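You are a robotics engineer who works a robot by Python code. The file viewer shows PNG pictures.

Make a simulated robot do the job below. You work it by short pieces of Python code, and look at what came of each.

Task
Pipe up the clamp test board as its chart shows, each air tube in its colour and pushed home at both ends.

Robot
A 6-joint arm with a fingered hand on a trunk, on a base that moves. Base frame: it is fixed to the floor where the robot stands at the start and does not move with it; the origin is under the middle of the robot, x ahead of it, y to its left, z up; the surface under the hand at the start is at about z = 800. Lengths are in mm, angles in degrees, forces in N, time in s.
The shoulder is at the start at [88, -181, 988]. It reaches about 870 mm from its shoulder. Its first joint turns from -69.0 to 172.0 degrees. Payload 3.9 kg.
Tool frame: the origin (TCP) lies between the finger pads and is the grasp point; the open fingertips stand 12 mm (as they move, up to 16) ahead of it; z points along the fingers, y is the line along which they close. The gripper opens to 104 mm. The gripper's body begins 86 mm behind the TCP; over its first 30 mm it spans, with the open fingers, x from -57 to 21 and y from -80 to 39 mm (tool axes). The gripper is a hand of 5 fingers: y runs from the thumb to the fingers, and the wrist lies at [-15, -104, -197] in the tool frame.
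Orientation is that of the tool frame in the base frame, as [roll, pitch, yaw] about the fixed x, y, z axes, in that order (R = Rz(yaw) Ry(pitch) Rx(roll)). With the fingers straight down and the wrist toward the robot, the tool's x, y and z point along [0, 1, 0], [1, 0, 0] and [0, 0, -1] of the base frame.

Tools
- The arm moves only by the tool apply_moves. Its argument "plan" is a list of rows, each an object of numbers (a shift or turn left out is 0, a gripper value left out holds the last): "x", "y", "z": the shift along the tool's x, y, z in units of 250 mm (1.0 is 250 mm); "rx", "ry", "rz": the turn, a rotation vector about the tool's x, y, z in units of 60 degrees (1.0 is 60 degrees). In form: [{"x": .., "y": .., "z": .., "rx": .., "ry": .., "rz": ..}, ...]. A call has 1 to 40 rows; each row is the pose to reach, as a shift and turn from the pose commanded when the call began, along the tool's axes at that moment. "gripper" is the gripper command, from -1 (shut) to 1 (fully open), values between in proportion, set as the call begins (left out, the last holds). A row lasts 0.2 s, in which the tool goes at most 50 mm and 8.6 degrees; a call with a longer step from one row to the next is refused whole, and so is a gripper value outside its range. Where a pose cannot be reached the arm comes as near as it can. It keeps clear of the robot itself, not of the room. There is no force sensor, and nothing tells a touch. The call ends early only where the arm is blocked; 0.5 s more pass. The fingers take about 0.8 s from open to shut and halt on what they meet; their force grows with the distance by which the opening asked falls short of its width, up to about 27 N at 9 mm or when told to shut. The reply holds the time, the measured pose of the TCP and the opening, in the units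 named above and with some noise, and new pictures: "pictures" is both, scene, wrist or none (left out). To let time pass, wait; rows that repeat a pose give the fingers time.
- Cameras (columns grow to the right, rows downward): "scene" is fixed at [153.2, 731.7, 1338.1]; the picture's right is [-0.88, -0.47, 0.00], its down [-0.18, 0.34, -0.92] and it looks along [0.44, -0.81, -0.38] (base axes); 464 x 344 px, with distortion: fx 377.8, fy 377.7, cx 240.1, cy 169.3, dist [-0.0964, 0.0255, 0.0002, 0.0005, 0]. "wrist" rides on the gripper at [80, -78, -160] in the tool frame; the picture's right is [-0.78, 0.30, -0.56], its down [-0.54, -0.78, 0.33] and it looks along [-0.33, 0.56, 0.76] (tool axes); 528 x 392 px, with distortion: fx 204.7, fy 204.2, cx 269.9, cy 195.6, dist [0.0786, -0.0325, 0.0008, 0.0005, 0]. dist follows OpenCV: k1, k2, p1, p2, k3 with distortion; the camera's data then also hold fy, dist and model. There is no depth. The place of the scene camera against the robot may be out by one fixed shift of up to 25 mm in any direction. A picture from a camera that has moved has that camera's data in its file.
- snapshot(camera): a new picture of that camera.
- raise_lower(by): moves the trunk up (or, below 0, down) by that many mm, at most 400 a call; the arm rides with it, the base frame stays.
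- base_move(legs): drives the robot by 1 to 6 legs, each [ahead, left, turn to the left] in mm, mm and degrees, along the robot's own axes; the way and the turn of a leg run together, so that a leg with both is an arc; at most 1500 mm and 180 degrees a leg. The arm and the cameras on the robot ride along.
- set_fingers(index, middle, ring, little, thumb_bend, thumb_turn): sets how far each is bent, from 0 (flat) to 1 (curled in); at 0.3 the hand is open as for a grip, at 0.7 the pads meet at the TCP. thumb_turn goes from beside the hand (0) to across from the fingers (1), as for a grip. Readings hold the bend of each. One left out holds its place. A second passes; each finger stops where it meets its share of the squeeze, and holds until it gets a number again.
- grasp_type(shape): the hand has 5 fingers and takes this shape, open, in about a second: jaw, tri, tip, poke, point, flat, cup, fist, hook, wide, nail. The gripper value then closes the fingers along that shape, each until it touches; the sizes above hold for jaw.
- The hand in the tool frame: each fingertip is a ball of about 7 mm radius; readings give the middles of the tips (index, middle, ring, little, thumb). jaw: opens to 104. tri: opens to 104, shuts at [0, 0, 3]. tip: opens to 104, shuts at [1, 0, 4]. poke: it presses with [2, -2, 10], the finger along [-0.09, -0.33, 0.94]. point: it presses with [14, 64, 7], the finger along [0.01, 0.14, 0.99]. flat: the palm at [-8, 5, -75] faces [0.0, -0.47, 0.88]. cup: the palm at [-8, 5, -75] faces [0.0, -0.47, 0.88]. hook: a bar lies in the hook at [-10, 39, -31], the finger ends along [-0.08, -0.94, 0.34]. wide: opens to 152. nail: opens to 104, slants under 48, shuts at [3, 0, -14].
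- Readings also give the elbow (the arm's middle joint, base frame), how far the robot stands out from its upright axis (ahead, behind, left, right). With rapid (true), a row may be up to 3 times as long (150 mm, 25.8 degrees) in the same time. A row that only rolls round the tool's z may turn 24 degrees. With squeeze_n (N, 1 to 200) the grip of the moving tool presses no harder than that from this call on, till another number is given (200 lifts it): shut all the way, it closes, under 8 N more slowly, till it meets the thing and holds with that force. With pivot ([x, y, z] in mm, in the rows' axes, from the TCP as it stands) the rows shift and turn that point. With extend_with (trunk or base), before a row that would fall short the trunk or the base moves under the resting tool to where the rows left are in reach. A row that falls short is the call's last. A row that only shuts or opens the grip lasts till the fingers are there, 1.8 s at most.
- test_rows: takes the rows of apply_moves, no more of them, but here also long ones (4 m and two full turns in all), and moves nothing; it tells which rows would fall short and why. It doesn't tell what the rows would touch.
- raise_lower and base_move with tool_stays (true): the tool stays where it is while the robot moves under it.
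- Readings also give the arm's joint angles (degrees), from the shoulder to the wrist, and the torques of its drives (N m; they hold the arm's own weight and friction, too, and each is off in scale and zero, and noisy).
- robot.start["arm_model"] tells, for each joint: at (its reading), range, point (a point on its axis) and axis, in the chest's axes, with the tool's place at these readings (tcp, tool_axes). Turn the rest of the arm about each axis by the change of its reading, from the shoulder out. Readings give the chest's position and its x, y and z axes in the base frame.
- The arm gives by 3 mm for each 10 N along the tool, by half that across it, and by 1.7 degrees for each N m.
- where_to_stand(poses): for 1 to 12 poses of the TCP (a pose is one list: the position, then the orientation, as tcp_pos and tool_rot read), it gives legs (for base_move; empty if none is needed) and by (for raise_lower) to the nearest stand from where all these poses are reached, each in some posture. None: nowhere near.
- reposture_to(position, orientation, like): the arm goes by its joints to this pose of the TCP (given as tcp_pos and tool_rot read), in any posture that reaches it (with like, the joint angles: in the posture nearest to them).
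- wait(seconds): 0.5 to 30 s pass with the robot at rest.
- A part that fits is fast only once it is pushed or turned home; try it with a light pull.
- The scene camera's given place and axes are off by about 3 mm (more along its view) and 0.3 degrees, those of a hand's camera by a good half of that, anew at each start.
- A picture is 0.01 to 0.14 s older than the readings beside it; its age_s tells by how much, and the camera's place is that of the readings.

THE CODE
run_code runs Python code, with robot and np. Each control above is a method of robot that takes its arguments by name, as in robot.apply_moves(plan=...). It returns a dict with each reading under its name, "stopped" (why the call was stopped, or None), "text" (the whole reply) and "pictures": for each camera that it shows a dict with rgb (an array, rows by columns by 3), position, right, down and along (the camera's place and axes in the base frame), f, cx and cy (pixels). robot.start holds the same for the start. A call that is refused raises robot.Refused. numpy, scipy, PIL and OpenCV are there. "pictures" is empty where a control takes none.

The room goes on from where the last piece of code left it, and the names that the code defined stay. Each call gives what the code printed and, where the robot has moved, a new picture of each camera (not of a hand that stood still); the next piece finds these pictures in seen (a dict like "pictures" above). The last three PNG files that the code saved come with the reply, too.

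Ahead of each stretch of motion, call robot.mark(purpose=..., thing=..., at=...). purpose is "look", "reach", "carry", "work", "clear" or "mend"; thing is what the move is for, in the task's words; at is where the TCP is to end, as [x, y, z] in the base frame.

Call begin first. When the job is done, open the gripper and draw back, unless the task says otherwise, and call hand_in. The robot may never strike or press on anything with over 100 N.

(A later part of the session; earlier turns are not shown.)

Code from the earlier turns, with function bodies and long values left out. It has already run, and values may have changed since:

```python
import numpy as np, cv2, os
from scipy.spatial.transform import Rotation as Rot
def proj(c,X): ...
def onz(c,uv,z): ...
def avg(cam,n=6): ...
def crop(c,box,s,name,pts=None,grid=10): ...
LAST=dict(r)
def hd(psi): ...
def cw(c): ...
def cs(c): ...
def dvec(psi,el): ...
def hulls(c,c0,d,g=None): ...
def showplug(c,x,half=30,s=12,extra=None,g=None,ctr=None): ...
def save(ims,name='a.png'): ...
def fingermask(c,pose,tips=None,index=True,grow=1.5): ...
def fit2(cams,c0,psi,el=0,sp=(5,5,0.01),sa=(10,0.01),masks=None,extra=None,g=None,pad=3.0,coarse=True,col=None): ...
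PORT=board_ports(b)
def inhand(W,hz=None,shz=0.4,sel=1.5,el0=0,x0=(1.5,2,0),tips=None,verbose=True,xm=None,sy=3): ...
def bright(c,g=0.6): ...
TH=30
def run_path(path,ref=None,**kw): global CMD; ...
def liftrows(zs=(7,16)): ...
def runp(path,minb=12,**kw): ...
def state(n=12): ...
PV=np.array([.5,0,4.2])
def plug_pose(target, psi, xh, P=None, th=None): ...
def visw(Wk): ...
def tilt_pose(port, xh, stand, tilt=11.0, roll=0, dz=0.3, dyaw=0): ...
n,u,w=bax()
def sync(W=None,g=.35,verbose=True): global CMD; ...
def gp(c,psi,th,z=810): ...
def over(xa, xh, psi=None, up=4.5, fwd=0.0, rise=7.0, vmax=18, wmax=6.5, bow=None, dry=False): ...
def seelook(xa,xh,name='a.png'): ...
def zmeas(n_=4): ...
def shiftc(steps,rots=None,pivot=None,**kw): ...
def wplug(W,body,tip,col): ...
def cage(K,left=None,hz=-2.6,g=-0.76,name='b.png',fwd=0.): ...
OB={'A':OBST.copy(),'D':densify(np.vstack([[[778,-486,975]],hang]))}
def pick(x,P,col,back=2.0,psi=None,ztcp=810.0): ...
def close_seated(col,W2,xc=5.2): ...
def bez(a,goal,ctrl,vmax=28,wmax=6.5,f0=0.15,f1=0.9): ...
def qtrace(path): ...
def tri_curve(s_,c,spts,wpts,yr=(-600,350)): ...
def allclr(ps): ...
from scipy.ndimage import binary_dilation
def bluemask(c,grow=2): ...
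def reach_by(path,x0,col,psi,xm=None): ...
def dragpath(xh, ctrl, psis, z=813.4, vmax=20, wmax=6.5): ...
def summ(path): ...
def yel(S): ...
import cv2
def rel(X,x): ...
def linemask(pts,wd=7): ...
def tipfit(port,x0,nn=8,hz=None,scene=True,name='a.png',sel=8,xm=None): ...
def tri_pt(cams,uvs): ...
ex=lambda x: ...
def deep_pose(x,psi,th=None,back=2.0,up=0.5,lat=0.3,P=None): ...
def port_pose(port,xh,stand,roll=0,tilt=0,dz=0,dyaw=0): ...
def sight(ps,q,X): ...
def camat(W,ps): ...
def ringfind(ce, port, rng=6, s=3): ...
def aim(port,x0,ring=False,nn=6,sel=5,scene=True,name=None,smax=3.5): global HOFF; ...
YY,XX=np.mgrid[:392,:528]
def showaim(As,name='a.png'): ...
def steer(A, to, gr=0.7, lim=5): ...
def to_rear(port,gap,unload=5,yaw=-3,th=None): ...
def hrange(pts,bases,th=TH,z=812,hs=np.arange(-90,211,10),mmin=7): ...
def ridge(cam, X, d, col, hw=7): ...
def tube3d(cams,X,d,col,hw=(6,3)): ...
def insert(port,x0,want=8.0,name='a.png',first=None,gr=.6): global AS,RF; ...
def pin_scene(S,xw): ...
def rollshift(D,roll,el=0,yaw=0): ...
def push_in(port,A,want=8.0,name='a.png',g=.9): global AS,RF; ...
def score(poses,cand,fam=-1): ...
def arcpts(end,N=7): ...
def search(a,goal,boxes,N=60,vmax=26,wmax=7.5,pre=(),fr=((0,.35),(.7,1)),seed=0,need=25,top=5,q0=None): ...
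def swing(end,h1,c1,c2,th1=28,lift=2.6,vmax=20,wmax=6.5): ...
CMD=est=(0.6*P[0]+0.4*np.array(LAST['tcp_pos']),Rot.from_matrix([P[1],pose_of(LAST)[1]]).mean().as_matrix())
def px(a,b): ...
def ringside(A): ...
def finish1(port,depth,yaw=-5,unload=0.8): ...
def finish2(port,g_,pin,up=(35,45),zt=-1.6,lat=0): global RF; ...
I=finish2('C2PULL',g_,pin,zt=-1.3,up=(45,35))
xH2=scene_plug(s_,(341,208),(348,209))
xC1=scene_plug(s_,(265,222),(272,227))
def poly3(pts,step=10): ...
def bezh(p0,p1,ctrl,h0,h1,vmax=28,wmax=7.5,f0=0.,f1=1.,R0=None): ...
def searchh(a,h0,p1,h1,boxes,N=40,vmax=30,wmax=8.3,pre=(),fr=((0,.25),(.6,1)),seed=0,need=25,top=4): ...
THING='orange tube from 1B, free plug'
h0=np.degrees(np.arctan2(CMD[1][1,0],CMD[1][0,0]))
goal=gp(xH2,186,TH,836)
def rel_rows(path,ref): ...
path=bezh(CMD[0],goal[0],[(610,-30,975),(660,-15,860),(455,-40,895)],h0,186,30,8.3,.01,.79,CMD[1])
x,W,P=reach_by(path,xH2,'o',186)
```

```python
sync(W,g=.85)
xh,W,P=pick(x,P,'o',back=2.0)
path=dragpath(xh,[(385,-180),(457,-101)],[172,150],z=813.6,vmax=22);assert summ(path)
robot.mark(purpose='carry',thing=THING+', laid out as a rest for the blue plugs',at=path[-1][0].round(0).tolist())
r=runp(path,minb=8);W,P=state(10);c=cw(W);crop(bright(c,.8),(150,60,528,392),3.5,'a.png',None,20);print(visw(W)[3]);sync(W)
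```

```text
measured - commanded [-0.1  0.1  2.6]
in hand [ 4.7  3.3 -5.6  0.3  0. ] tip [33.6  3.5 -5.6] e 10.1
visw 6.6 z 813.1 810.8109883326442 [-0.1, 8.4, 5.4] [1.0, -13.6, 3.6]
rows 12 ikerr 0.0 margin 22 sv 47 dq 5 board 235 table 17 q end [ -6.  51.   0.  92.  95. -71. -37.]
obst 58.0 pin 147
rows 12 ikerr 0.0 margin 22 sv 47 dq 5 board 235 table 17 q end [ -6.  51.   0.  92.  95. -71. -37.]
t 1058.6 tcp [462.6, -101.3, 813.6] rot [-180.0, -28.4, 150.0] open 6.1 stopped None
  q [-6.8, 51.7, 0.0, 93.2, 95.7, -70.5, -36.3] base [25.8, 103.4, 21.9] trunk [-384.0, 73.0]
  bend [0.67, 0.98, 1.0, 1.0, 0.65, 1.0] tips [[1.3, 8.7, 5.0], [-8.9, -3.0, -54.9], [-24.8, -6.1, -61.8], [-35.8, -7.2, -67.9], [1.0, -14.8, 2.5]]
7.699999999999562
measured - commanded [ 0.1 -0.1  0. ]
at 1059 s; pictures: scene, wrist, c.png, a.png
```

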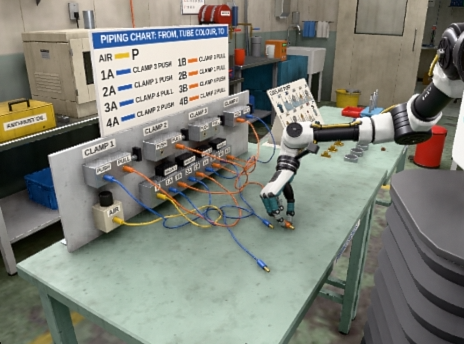

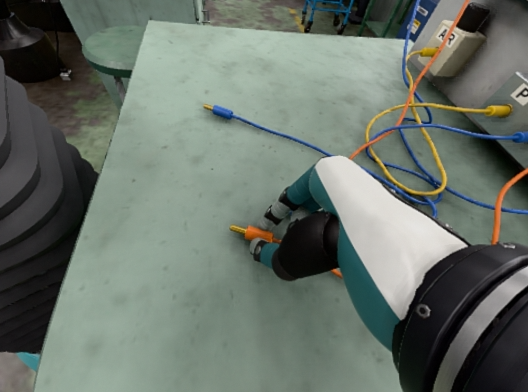

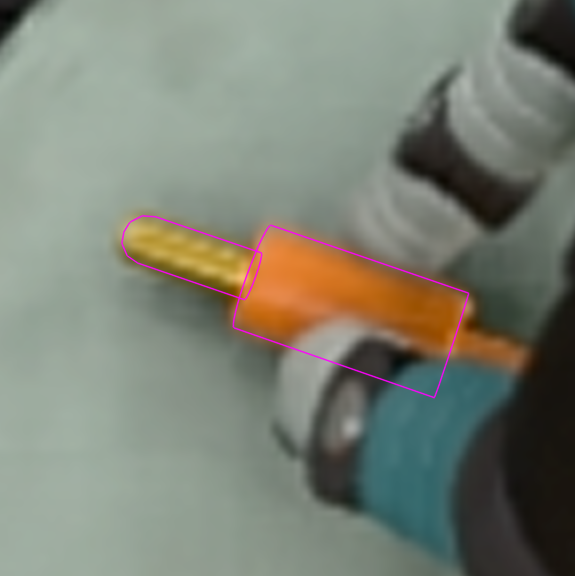

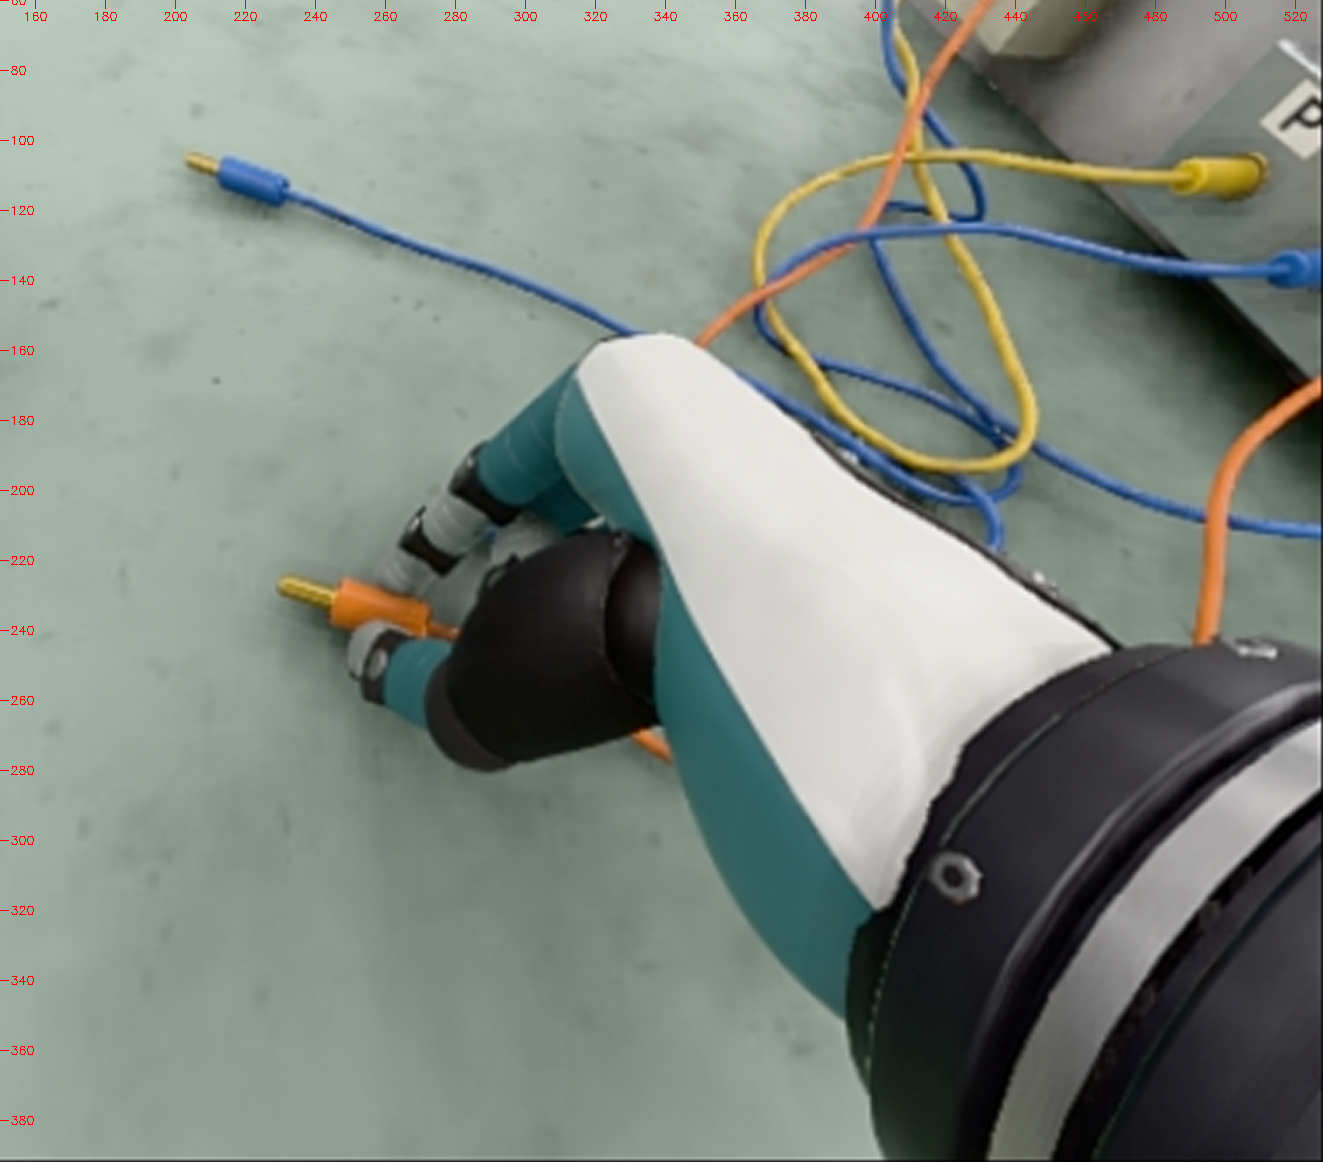

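```python
p0,R0=CMD;pre=[(p0+[0,0,z],R0) for z in (-1,-.5,5,14)]
robot.mark(purpose='clear',thing=THING,at=pre[-1][0].round(0).tolist())
r=run_path(pre[:3],gripper=-0.52)
THING='blue tube from 4A, free plug'
goal=gp(xC1,xC1[3],TH,836)
path=[pre[3]]+bez(pre[3],goal,[(475,-96,843),(500,-86,842)],20,7,0,1)
x,W,P=reach_by(path,xC1,'b',xC1[3],xm=None)
c=cw(W);crop(bright(c,.8),(150,150,400,330),5,'a.png',None,20);
```

```text
rows 5 ikerr 0.0 margin 35 sv 62 dq 5 board 187 table 31 q end [  6.  45.   0.  86.  89. -80. -35.]
t 1061.3 tcp [509.0, -81.8, 834.7] rot [179.9, -28.6, 150.6] open 25.5 stopped None
  q [5.6, 45.7, 0.0, 87.0, 89.3, -80.1, -34.2] base [25.8, 103.4, 21.9] trunk [-384.0, 73.0]
  bend [0.6, 0.93, 0.95, 0.96, 0.6, 1.0] tips [[0.3, 18.4, 4.5], [-7.7, -3.1, -48.5], [-24.7, -6.6, -56.6], [-37.6, -7.7, -62.2], [-0.5, -19.9, 3.3]]
plug [506.7 -81.7 806.3 150.2   0. ] e 5.0
measured - commanded [-0.6  1.9 -1.6]
at 1061 s; pictures: scene, wrist, b.png, a.png
```

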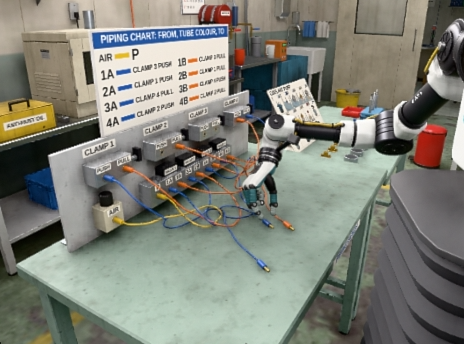

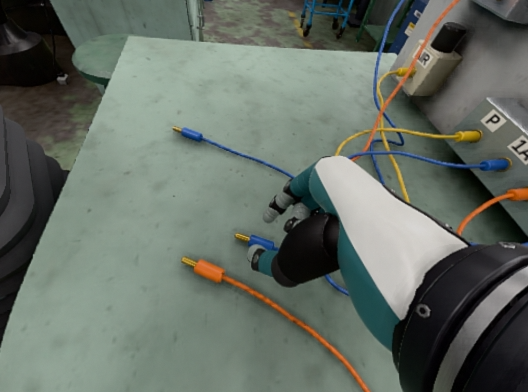

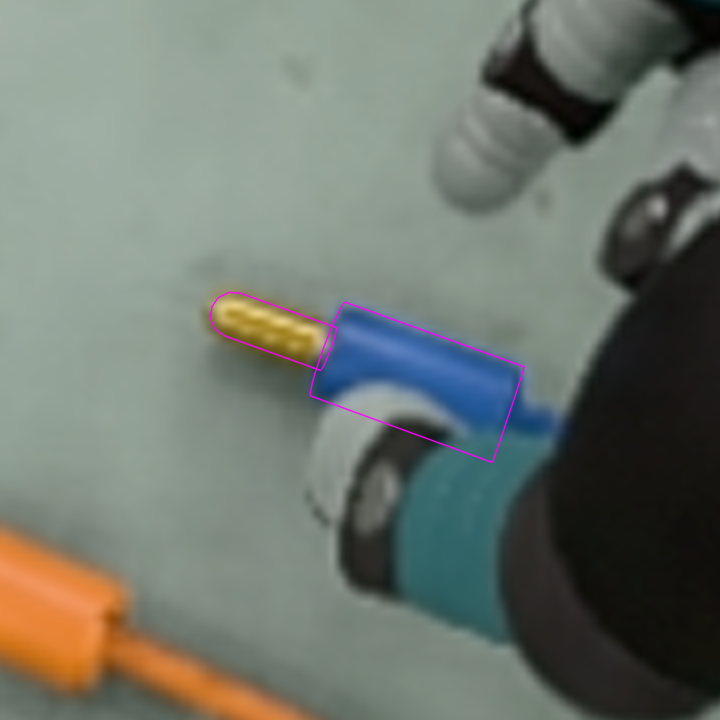

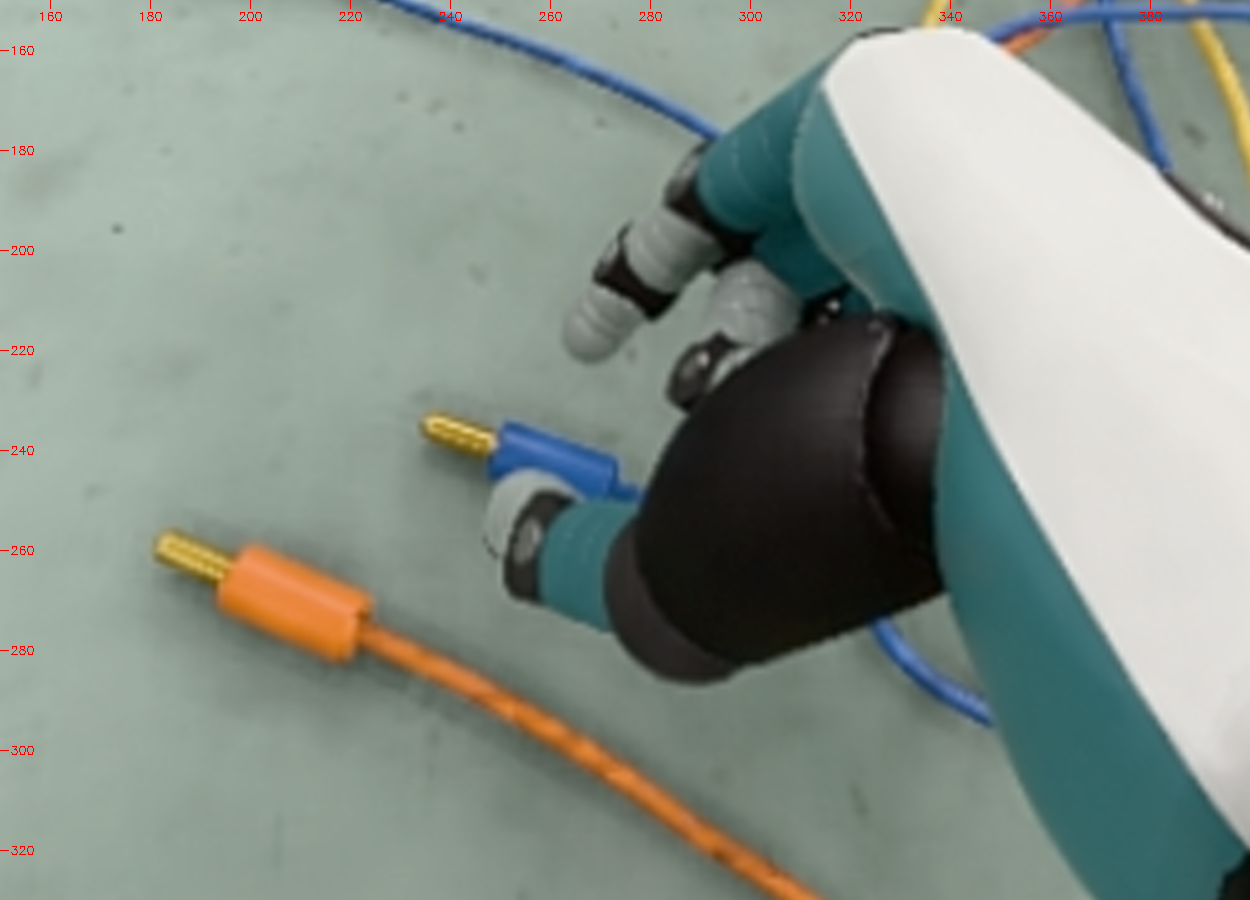

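```python
xa=wplug(W,(208,270),(182,259),'o');xH2=xa.copy()
xh,W,P=pick(x,P,'b',back=2.5)
psi=xa[3]+21
path=over(xa,xh,psi=psi,rise=2.5,vmax=14,fwd=16,dry=True);path+=[plug_pose(np.r_[xa[:2],819.05+4.5]+f*hd(psi),psi,xh) for f in (9,2,0)]
robot.mark(purpose='carry',thing=THING+', onto a rest for a deeper grip',at=path[-1][0].round(0).tolist())
r=runp(path,minb=8)
K=seelook(xa,xh)
```

```text
plug [454.5 -99.2 146.8] sd [0.1 0.  0.2] e 7.4 colour o 
in hand [ 5.8  3.5 -6.3  2.5 -0. ] tip [34.7  4.7 -6.3] e 6.3
visw 6.8 z 812.2 813.2375640686633 [1.7, 7.6, 4.8] [-0.2, -12.5, 3.0]
rows 11 ikerr 0.0 margin 30 sv 66 dq 2 board 186 table 16 q end [ -1.  48.   0.  93.  93. -85. -44.]
rows 14 ikerr 0.0 margin 27 sv 66 dq 2 board 186 table 16 q end [  3.  47.   0.  89.  92. -88. -45.]
t 1067.5 tcp [461.3, -96.4, 829.0] rot [-179.8, -28.4, 165.4] open 5.0 stopped None
  q [2.3, 47.0, 0.0, 89.5, 91.9, -88.3, -44.6] base [25.8, 103.4, 21.9] trunk [-384.0, 73.0]
  bend [0.67, 0.98, 1.0, 1.0, 0.66, 1.0] tips [[0.4, 8.1, 5.0], [-8.3, -2.2, -55.2], [-24.3, -5.5, -61.6], [-36.4, -7.3, -66.9], [0.4, -13.7, 2.6]]
visw 6.4 anvil [454.6 -98.9 146.7] sd [0.9 0.7] held [454.  -98.2 822.2] 168.1 | ahead 1.0 left -0.2 z 829.0 828.3931127739261 829.8357111819575
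at 1068 s; pictures: scene, wrist, c.png, a.png
```

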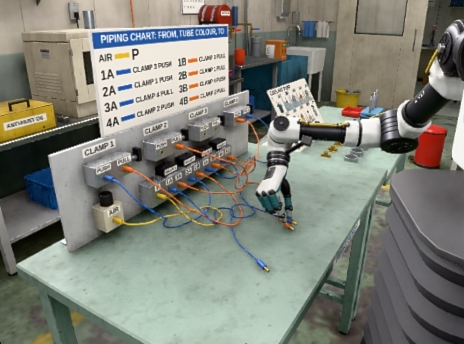

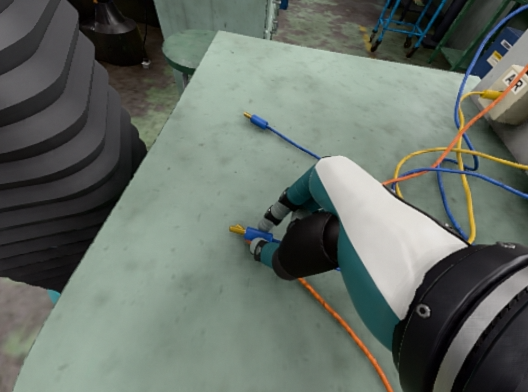

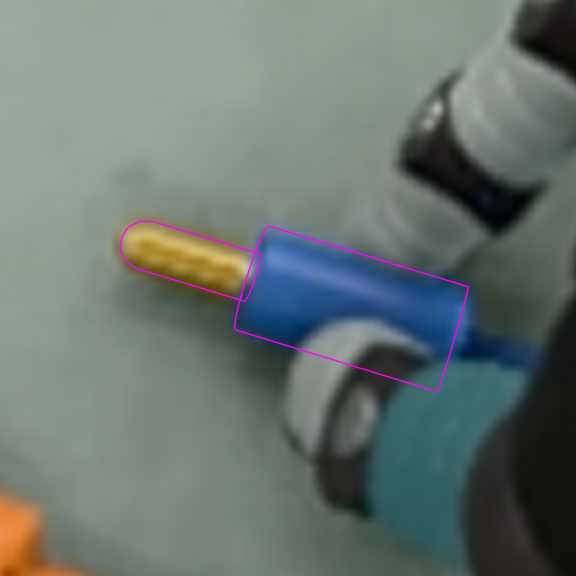

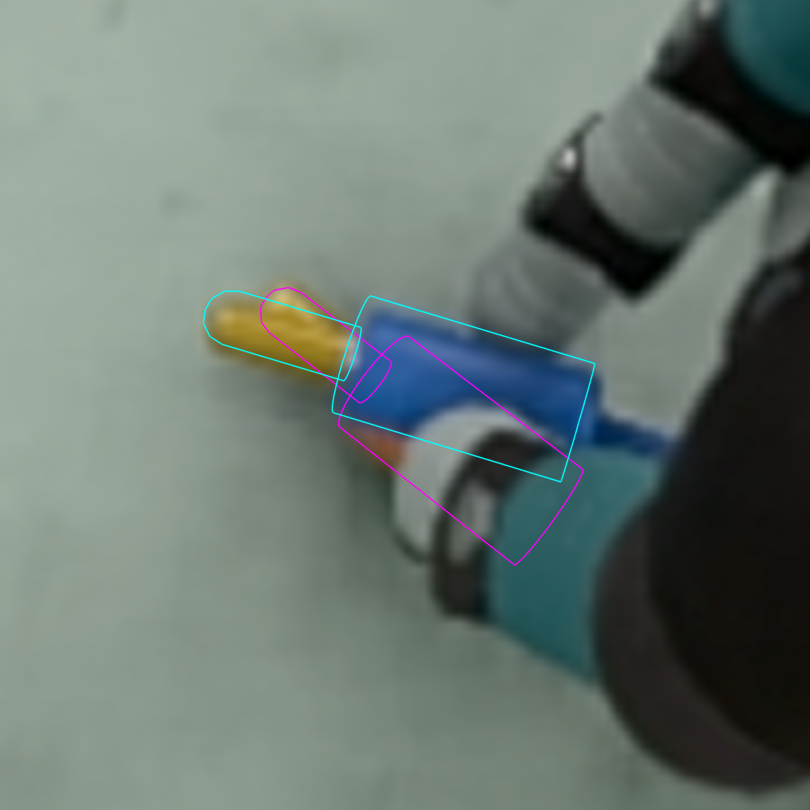

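```python
z2,W2=cage(K,left=0.4,hz=-2.5)
```

```text
contact z 825.0 (expected 825.3) -> hz -3.9 [1.6, 13.8, 3.8] [0.3, -13.9, 3.2] visw 11.2
at 1070 s; pictures: scene, wrist, b.png
```

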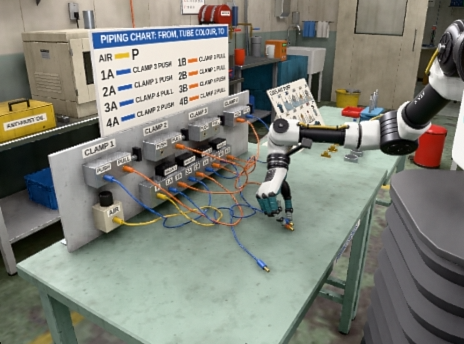

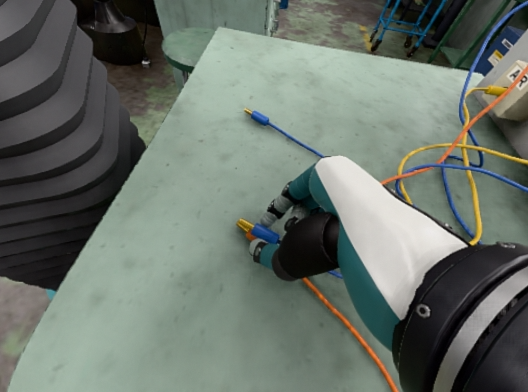

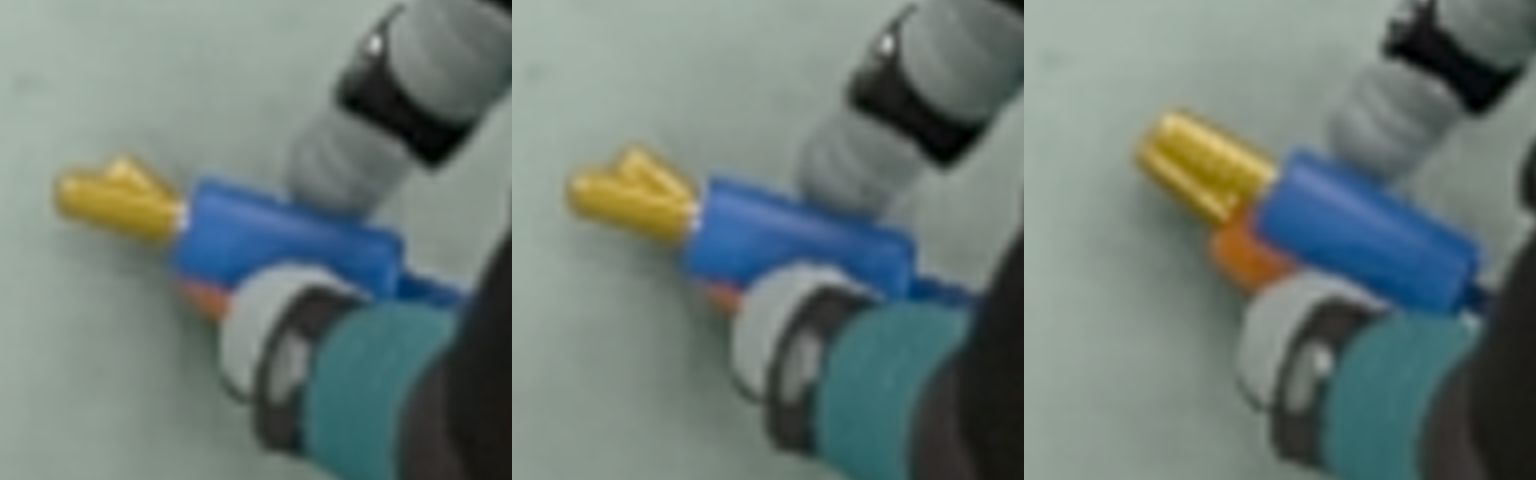

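```python
W,P=state(14);S=avg('scene',40);c=cw(W);s_=cs(S);print(P[0],LAST['tcp_pos'],CMD[0])
ims=[]
for z,el in [(819,0),(818.5,6),(817,12)]:
    tip=onz(c,[(222+(1180-1024)/8,204+136/8)],z+26*np.sin(np.radians(el)))[0];rt=onz(c,[(222+(1272-1024)/8,204+183/8)],z+12.5*np.sin(np.radians(el)))[0];d=tip-rt;L=np.linalg.norm(d);d/=L
    X=tip-26*d;xx=np.r_[X,np.degrees(np.arctan2(d[1],d[0])),np.degrees(np.arcsin(d[2]))]
    mo=(c['rgb'][...,0].astype(int)-c['rgb'][...,2]>40)&(YY>np.interp(XX,[236,260],[221.5,233.5]))
    xx,sd,e=fit2([c],xx[:3],xx[3],xx[4],masks=[fingermask(c,P,grow=1.)|binary_dilation(mo,iterations=1)],coarse=False);print(xx,e)
    im2=showplug(bright(s_,.8),xx,10,21,ctr=proj(s_,[xa[:3]+[0,0,6]])[0]);box=proj(s_,[xa[:3]+[0,0,6]])[0]-10
    for H in hulls(s_,xa[:3],dvec(xa[3],0),None)[:2]:cv2.polylines(im2,[np.round((H-box)*21*8).astype(np.int32)],True,(0,255,255),1,cv2.LINE_AA,3)
    ims.append(np.vstack([showplug(bright(c,.8),xx,30,7)[:418,:418],im2[:418,:418]]))
save(ims,'a.png')
```

```text
[459.8 -97.  822.7] [460.2, -97.7, 823.2] [460.6 -97.8 823. ]
[460.2 -98.3 819.  155.4   0. ] 6.6077588075975235
[459.8 -97.8 818.3 158.    6.5] 6.82737104945135
[459.5 -96.8 816.5 161.1  13.1] 7.334869654777565
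at 1070 s; pictures: a.png
```

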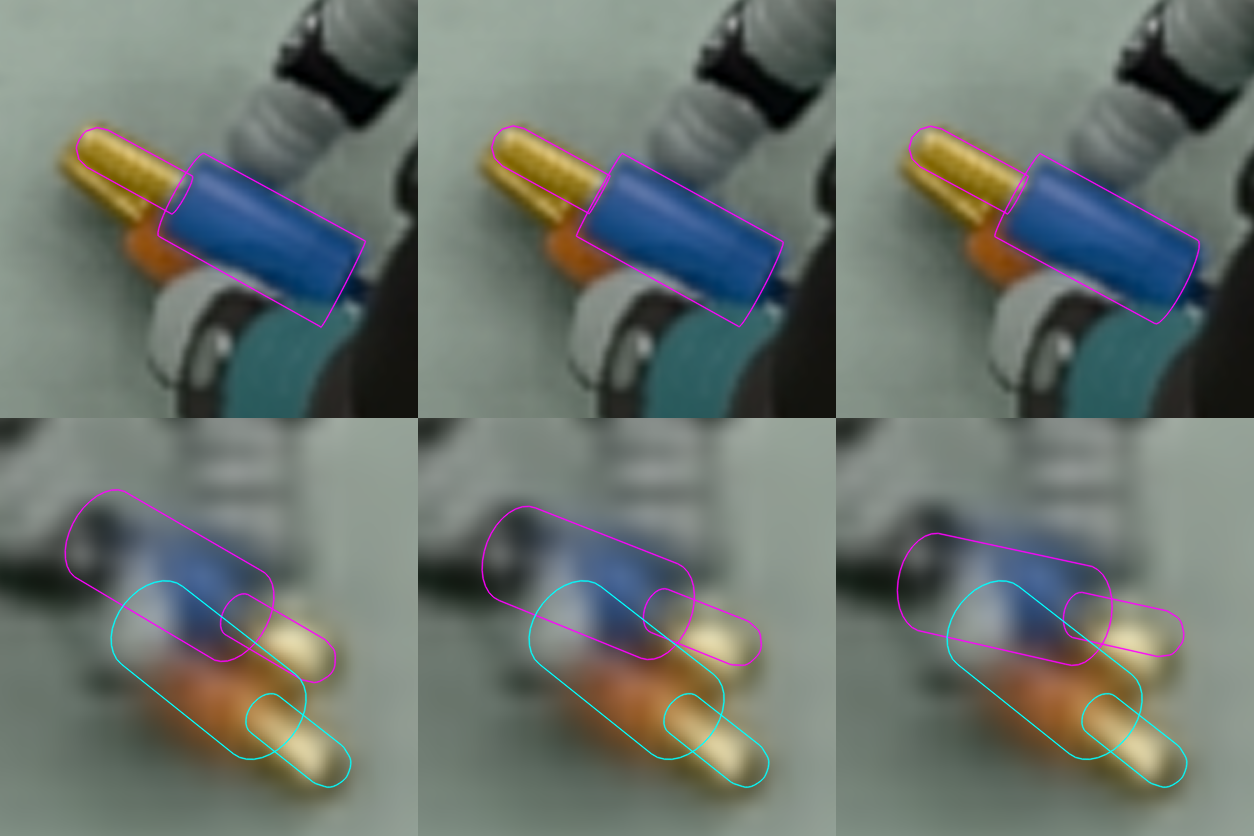

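```python
d=np.array([4.6,-1.2,-2.0])
r=shiftc([(d@n*f,d@u*f,d[2]*f) for f in (.5,1)],[(-3.5,0),(-7,0)],PV)
z,W2=zmeas(6);print(z)
xh=close_seated('b',W2);print(xh)
```

```text
819.4618627761147
in hand [ 1.1  0.9 -1.   3.5  0.3] tip [29.9  2.7 -0.9] e 16.6
hz -1.0 [0.9, 11.3, 4.1] [0.2, -10.7, 2.9] visw 9.8
[ 1.1  0.9 -1.   3.5  0.3]
at 1073 s; pictures: scene, wrist, b.png
```

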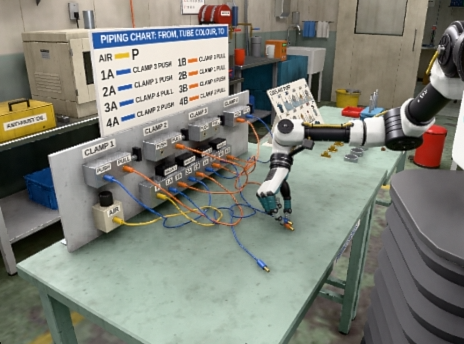

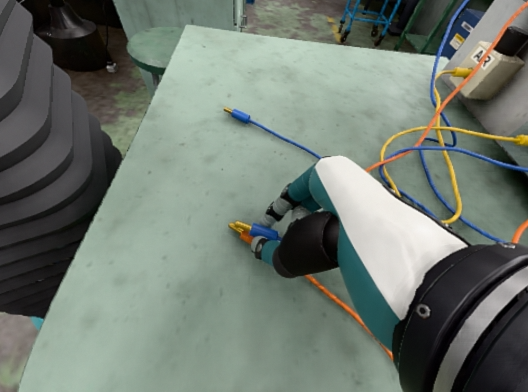

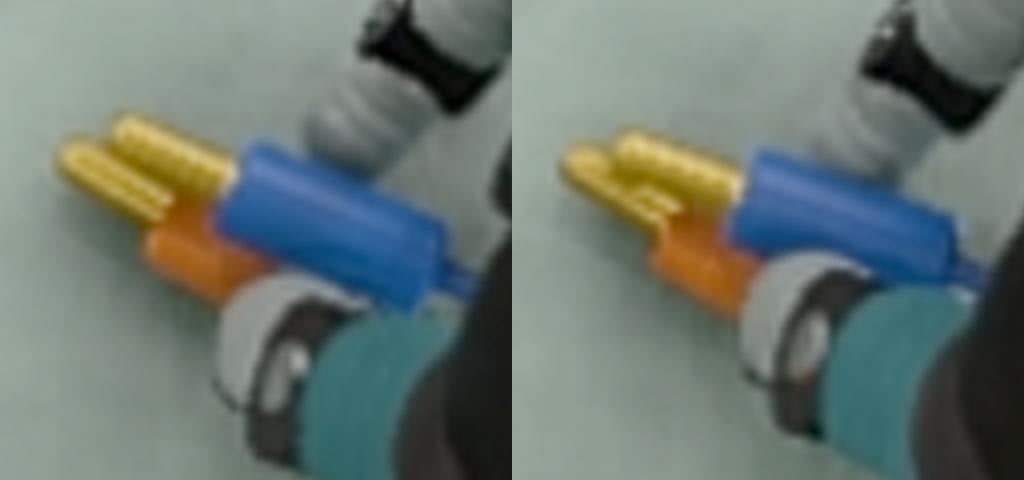

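```python
S=avg('scene',30); s_=cs(S)
save([crop(bright(I['c'],.9),(170,200,300,270),6,None,None,10),crop(bright(s_,.9),(165,130,275,200),8,None,None,10)],'a.png')
```

```text
at 1073 s; pictures: a.png
```

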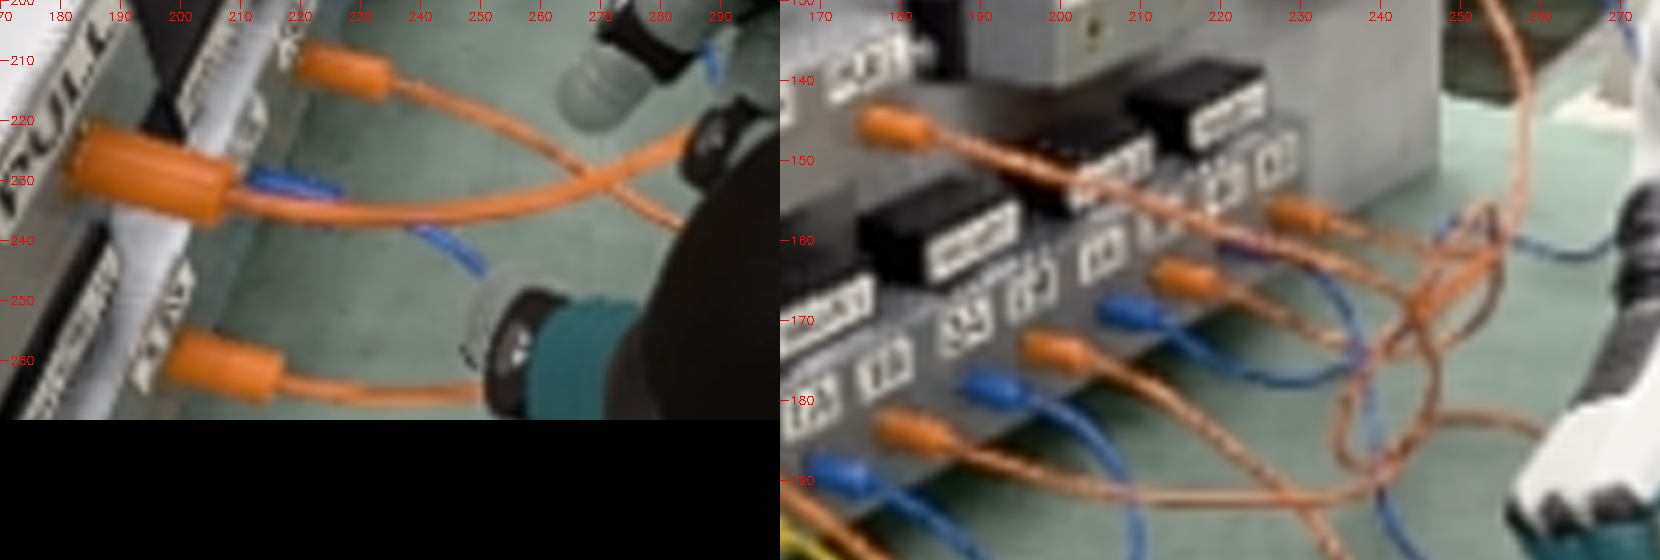

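```python
g3=tri_curve(s_,I['c'],[(185,147),(190,148.8),(195,150.5),(200,152.3),(205,154),(210,155.8),(215,157.5)],[(209,233),(220,235),(232,236),(245,235.5),(258,233.5),(272,228.5),(286,222),(305,210)],yr=(-300,-70));print(g3.round(0))
OB['G']=poly3([PORT['C2PULL']]+list(g3[g3[:,3]<1.5][:,:3])+[(665,-215,885),(655,-245,865),(620,-215,825),(660,-300,850),(690,-350,845),PORT['4B']]);OB['C']=OB['C'][:20];OBST=np.vstack(list(OB.values()))
xh=np.array([1.3,1.4,-1.8,2.,0.])
for ro in (10,20,28):print(ro,allclr(tilt_pose('C2PUSH',xh,20,tilt=0,roll=ro,dz=0)),allclr(tilt_pose('C2PUSH',xh,-10,tilt=0,roll=ro,dz=0)))
goal=tilt_pose('C2PUSH',xh,20,tilt=0,roll=22,dz=0);pre=liftrows((2.5,7,14))
path=search(pre[-1],goal,[((470,-80,860),(560,20,900)),((540,-40,880),(640,40,950)),((620,-40,960),(700,-10,990))],N=50,pre=pre,fr=((0,.2),(.7,.9)),vmax=24,wmax=7.5,need=15)
print(robot.test_rows(plan=rel_rows(path,CMD))['text'][:100])
```

```text
[[ 768.  -86.  976.    0.]
 [ 753.  -88.  972.    1.]
 [ 740.  -94.  968.    0.]
 [ 727. -100.  963.    0.]
 [ 716. -109.  957.    1.]
 [ 706. -118.  950.    0.]
 [ 696. -129.  943.    0.]]
10 ([49.0, 4.0, 0.0, 56.0, -32.0, -93.0, 120.0], 'mg 22 sv 82 board 39 table 161', {}) ([56.0, 5.0, 0.0, 42.0, -32.0, -87.0, 123.0], 'mg 28 sv 61 board 9 table 161', {2: (20, [770.0, -86.0, 976.0])})
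20 ([47.0, 8.0, 0.0, 62.0, -21.0, -94.0, 121.0], 'mg 21 sv 90 board 39 table 158', {}) ([54.0, 8.0, 0.0, 50.0, -21.0, -88.0, 122.0], 'mg 27 sv 71 board 9 table 158', {2: (18, [770.0, -86.0, 976.0]), 3: (12, [770.0, -86.0, 976.0])})
28 ([46.0, 11.0, 0.0, 67.0, -11.0, -95.0, 122.0], 'mg 20 sv 93 board 39 table 155', {3: (13, [751.0, -89.0, 972.0])}) ([52.0, 11.0, 0.0, 54.0, -11.0, -89.0, 122.0], 'mg 26 sv 76 board 9 table 155', {2: (18, [770.0, -86.0, 976.0]), 3: (4, [770.0, -86.0, 976.0])})
sv 64 mg 14 dq 11 clr 19 board 39 rows 28 [(550, 0, 870), (600, -10, 880), (650, -30, 990)] (0.01, 0.89)
sv 64 mg 15 dq 11 clr 19 board 39 rows 28 [(540, 10, 860), (600, 10, 950), (640, -30, 960)] (0.0, 0.89)
sv 64 mg 15 dq 10 clr 19 board 39 rows 29 [(470, -10, 870), (610, 40, 900), (670, -20, 980)] (0.04, 0.89)
sv 64 mg 14 dq 11 clr 19 board 39 rows 29 [(490, -30, 880), (560, 0, 900), (650, -20, 980)] (0.07, 0.88)
sv 64 mg 13 dq 11 clr 19 board 39 rows 29 [(520, 10, 870), (610, -30, 930), (640, -30, 980)] (0.0, 0.87)
every row is in reach
fingertips at the last pose, as now bent (base frame): [[755.0, -33.0, 966.0],
at 1073 s; pictures: scene, wrist
```

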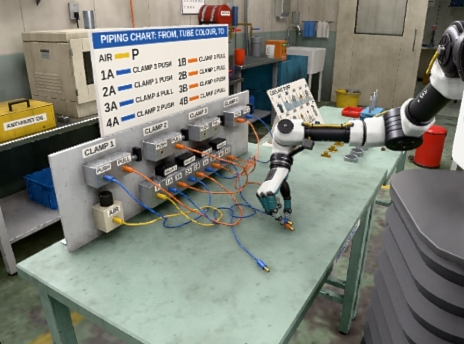

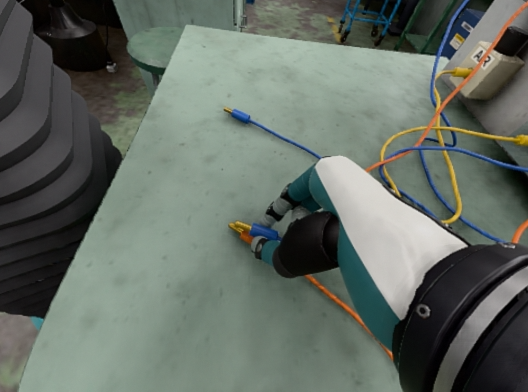

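```python
path=pre+bez(pre[-1],goal,[(540,10,860),(600,10,950),(640,-30,965)],24,7.5,0,.87);assert summ(path)
k=next(i for i,(p,R) in enumerate(path) if p[0]>665);print(k,len(path),path[k][0])
robot.mark(purpose='carry',thing=THING+' to CLAMP 2 PUSH',at=goal[0].round(0).tolist())
r=run_path(path[:3]);r=runp(path[3:k+1],minb=8,gripper=-1,squeeze_n=10)
W,P=state(6);x2,ct,m=inhand(W,hz=xh[2],x0=(xh[0],xh[1],xh[3]),sel=10,xm=None);print('visw',visw(W)[3]);s_=cs(avg('scene',15))
save([showplug(bright(ct,.8),x2,36,8),crop(bright(s_,.85),(140,120,310,280),6,None,None,20)],'c.png')
```

```text
rows 29 ikerr 0.0 margin 14 sv 64 dq 11 board 39 table 27 q end [ 47.   8.   0.  63. -18. -95. 121.]
obst 19.0 pin 61
23 29 [665.5 -18.6 961. ]
rows 21 ikerr 0.0 margin 16 sv 65 dq 11 board 123 table 41 q end [ 27.   9.   0.  95. -14. -99. 108.]
t 1078.6 tcp [667.2, -18.0, 960.1] rot [-155.7, -27.4, -0.6] open 9.2 stopped None
  q [26.7, 9.0, 0.0, 95.4, -13.4, -99.9, 108.3] base [25.8, 103.4, 21.9] trunk [-384.0, 73.0]
  bend [0.67, 1.0, 1.0, 1.0, 0.67, 1.0] tips [[0.9, 11.3, 4.1], [-8.1, -2.0, -58.0], [-25.4, -3.6, -65.4], [-36.7, -5.0, -71.3], [0.2, -10.7, 2.9]]
in hand [ 1.1  1.6 -1.8 -1.5 -0.3] tip [30.   0.8 -2. ] e 13.8
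visw 9.49999999999946
at 1079 s; pictures: scene, wrist, c.png
```

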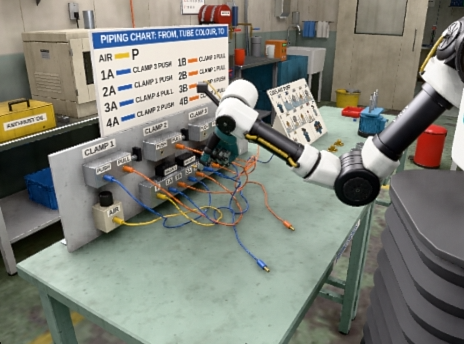

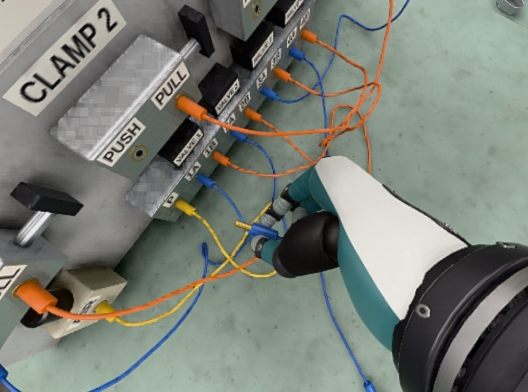

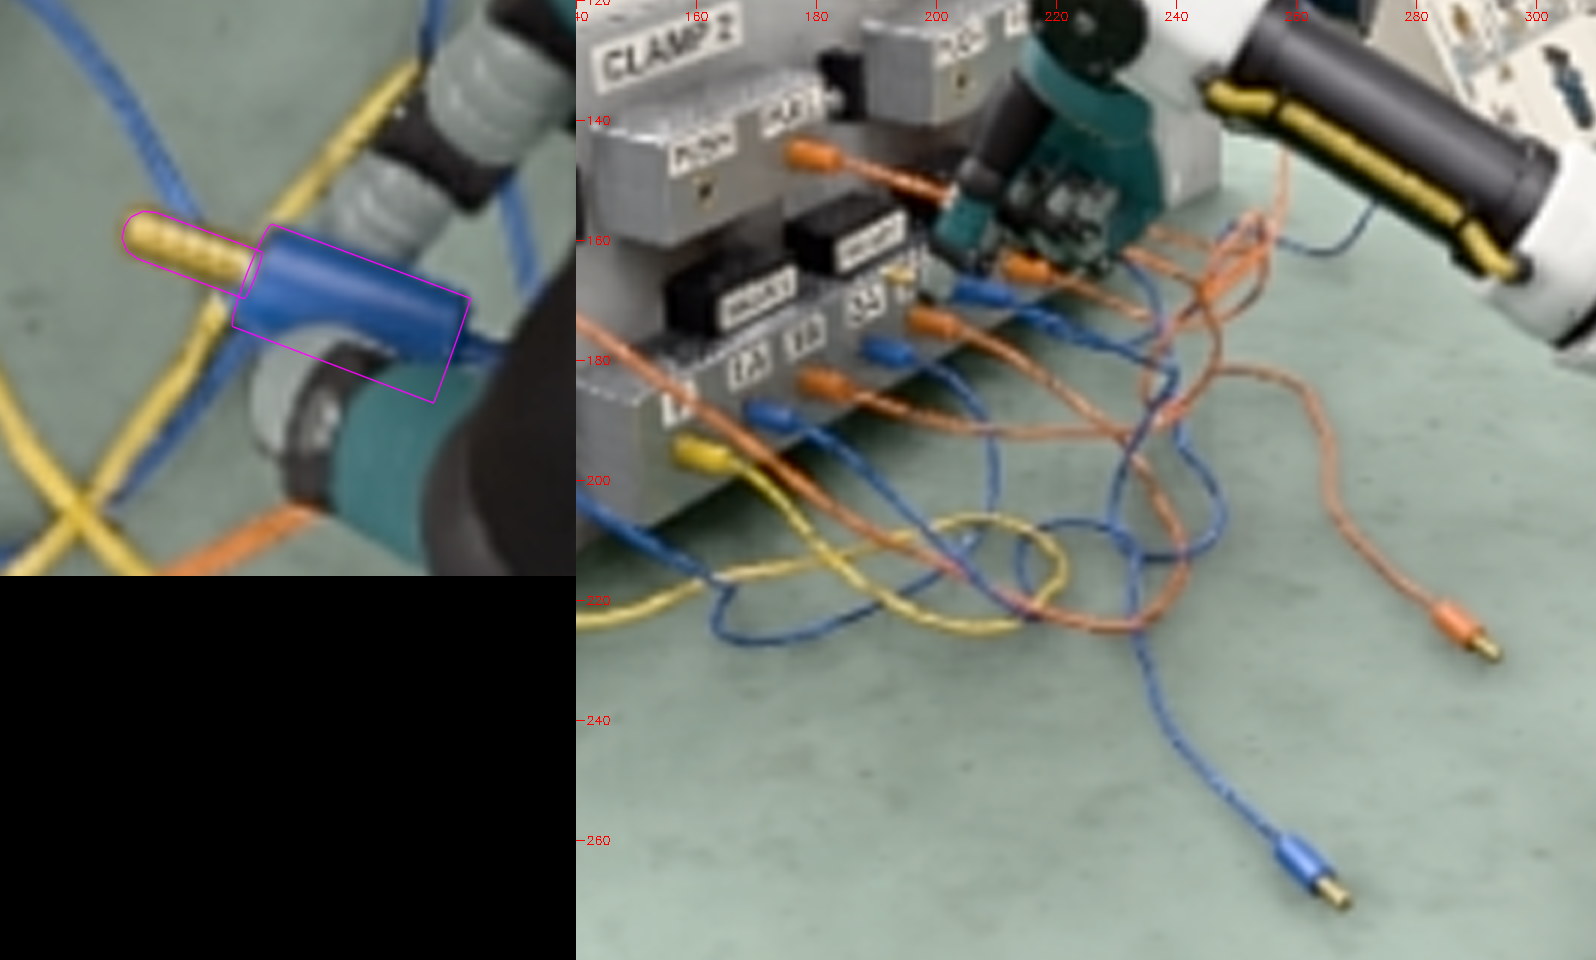

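```python
import inspect
W,P=state()
print(W['tcp_pos'] if 'tcp_pos' in W else W.keys())
```

```text
dict_keys(['position', 'right', 'down', 'along', 'f', 'cx', 'cy', 'fy', 'dist', 'model', 'age_s', 'rgb'])
at 1079 s; pictures: none, as the robot has not moved
```

```python
S=avg('scene',8)
import cv2
cv2.imwrite('s.png',cv2.resize(np.clip(S['rgb'],0,255).astype(np.uint8),None,fx=3.5,fy=3.5,interpolation=cv2.INTER_CUBIC)[:,:,::-1])
cv2.imwrite('w.png',cv2.resize(np.clip(W['rgb'],0,255).astype(np.uint8),None,fx=3,fy=3,interpolation=cv2.INTER_CUBIC)[:,:,::-1])
print(P,CMD,x2,k,len(path))
```

```text
(array([665.7, -19.7, 959.5]), array([[ 0.9,  0.2,  0.4],
       [-0. , -0.9,  0.4],
       [ 0.5, -0.4, -0.8]])) (array([665.5, -18.6, 961. ]), array([[ 0.9,  0.2,  0.4],
       [-0. , -0.9,  0.4],
       [ 0.5, -0.4, -0.8]])) [ 1.1  1.6 -1.8 -1.5 -0.3] 23 29
at 1079 s; pictures: s.png, w.png
```

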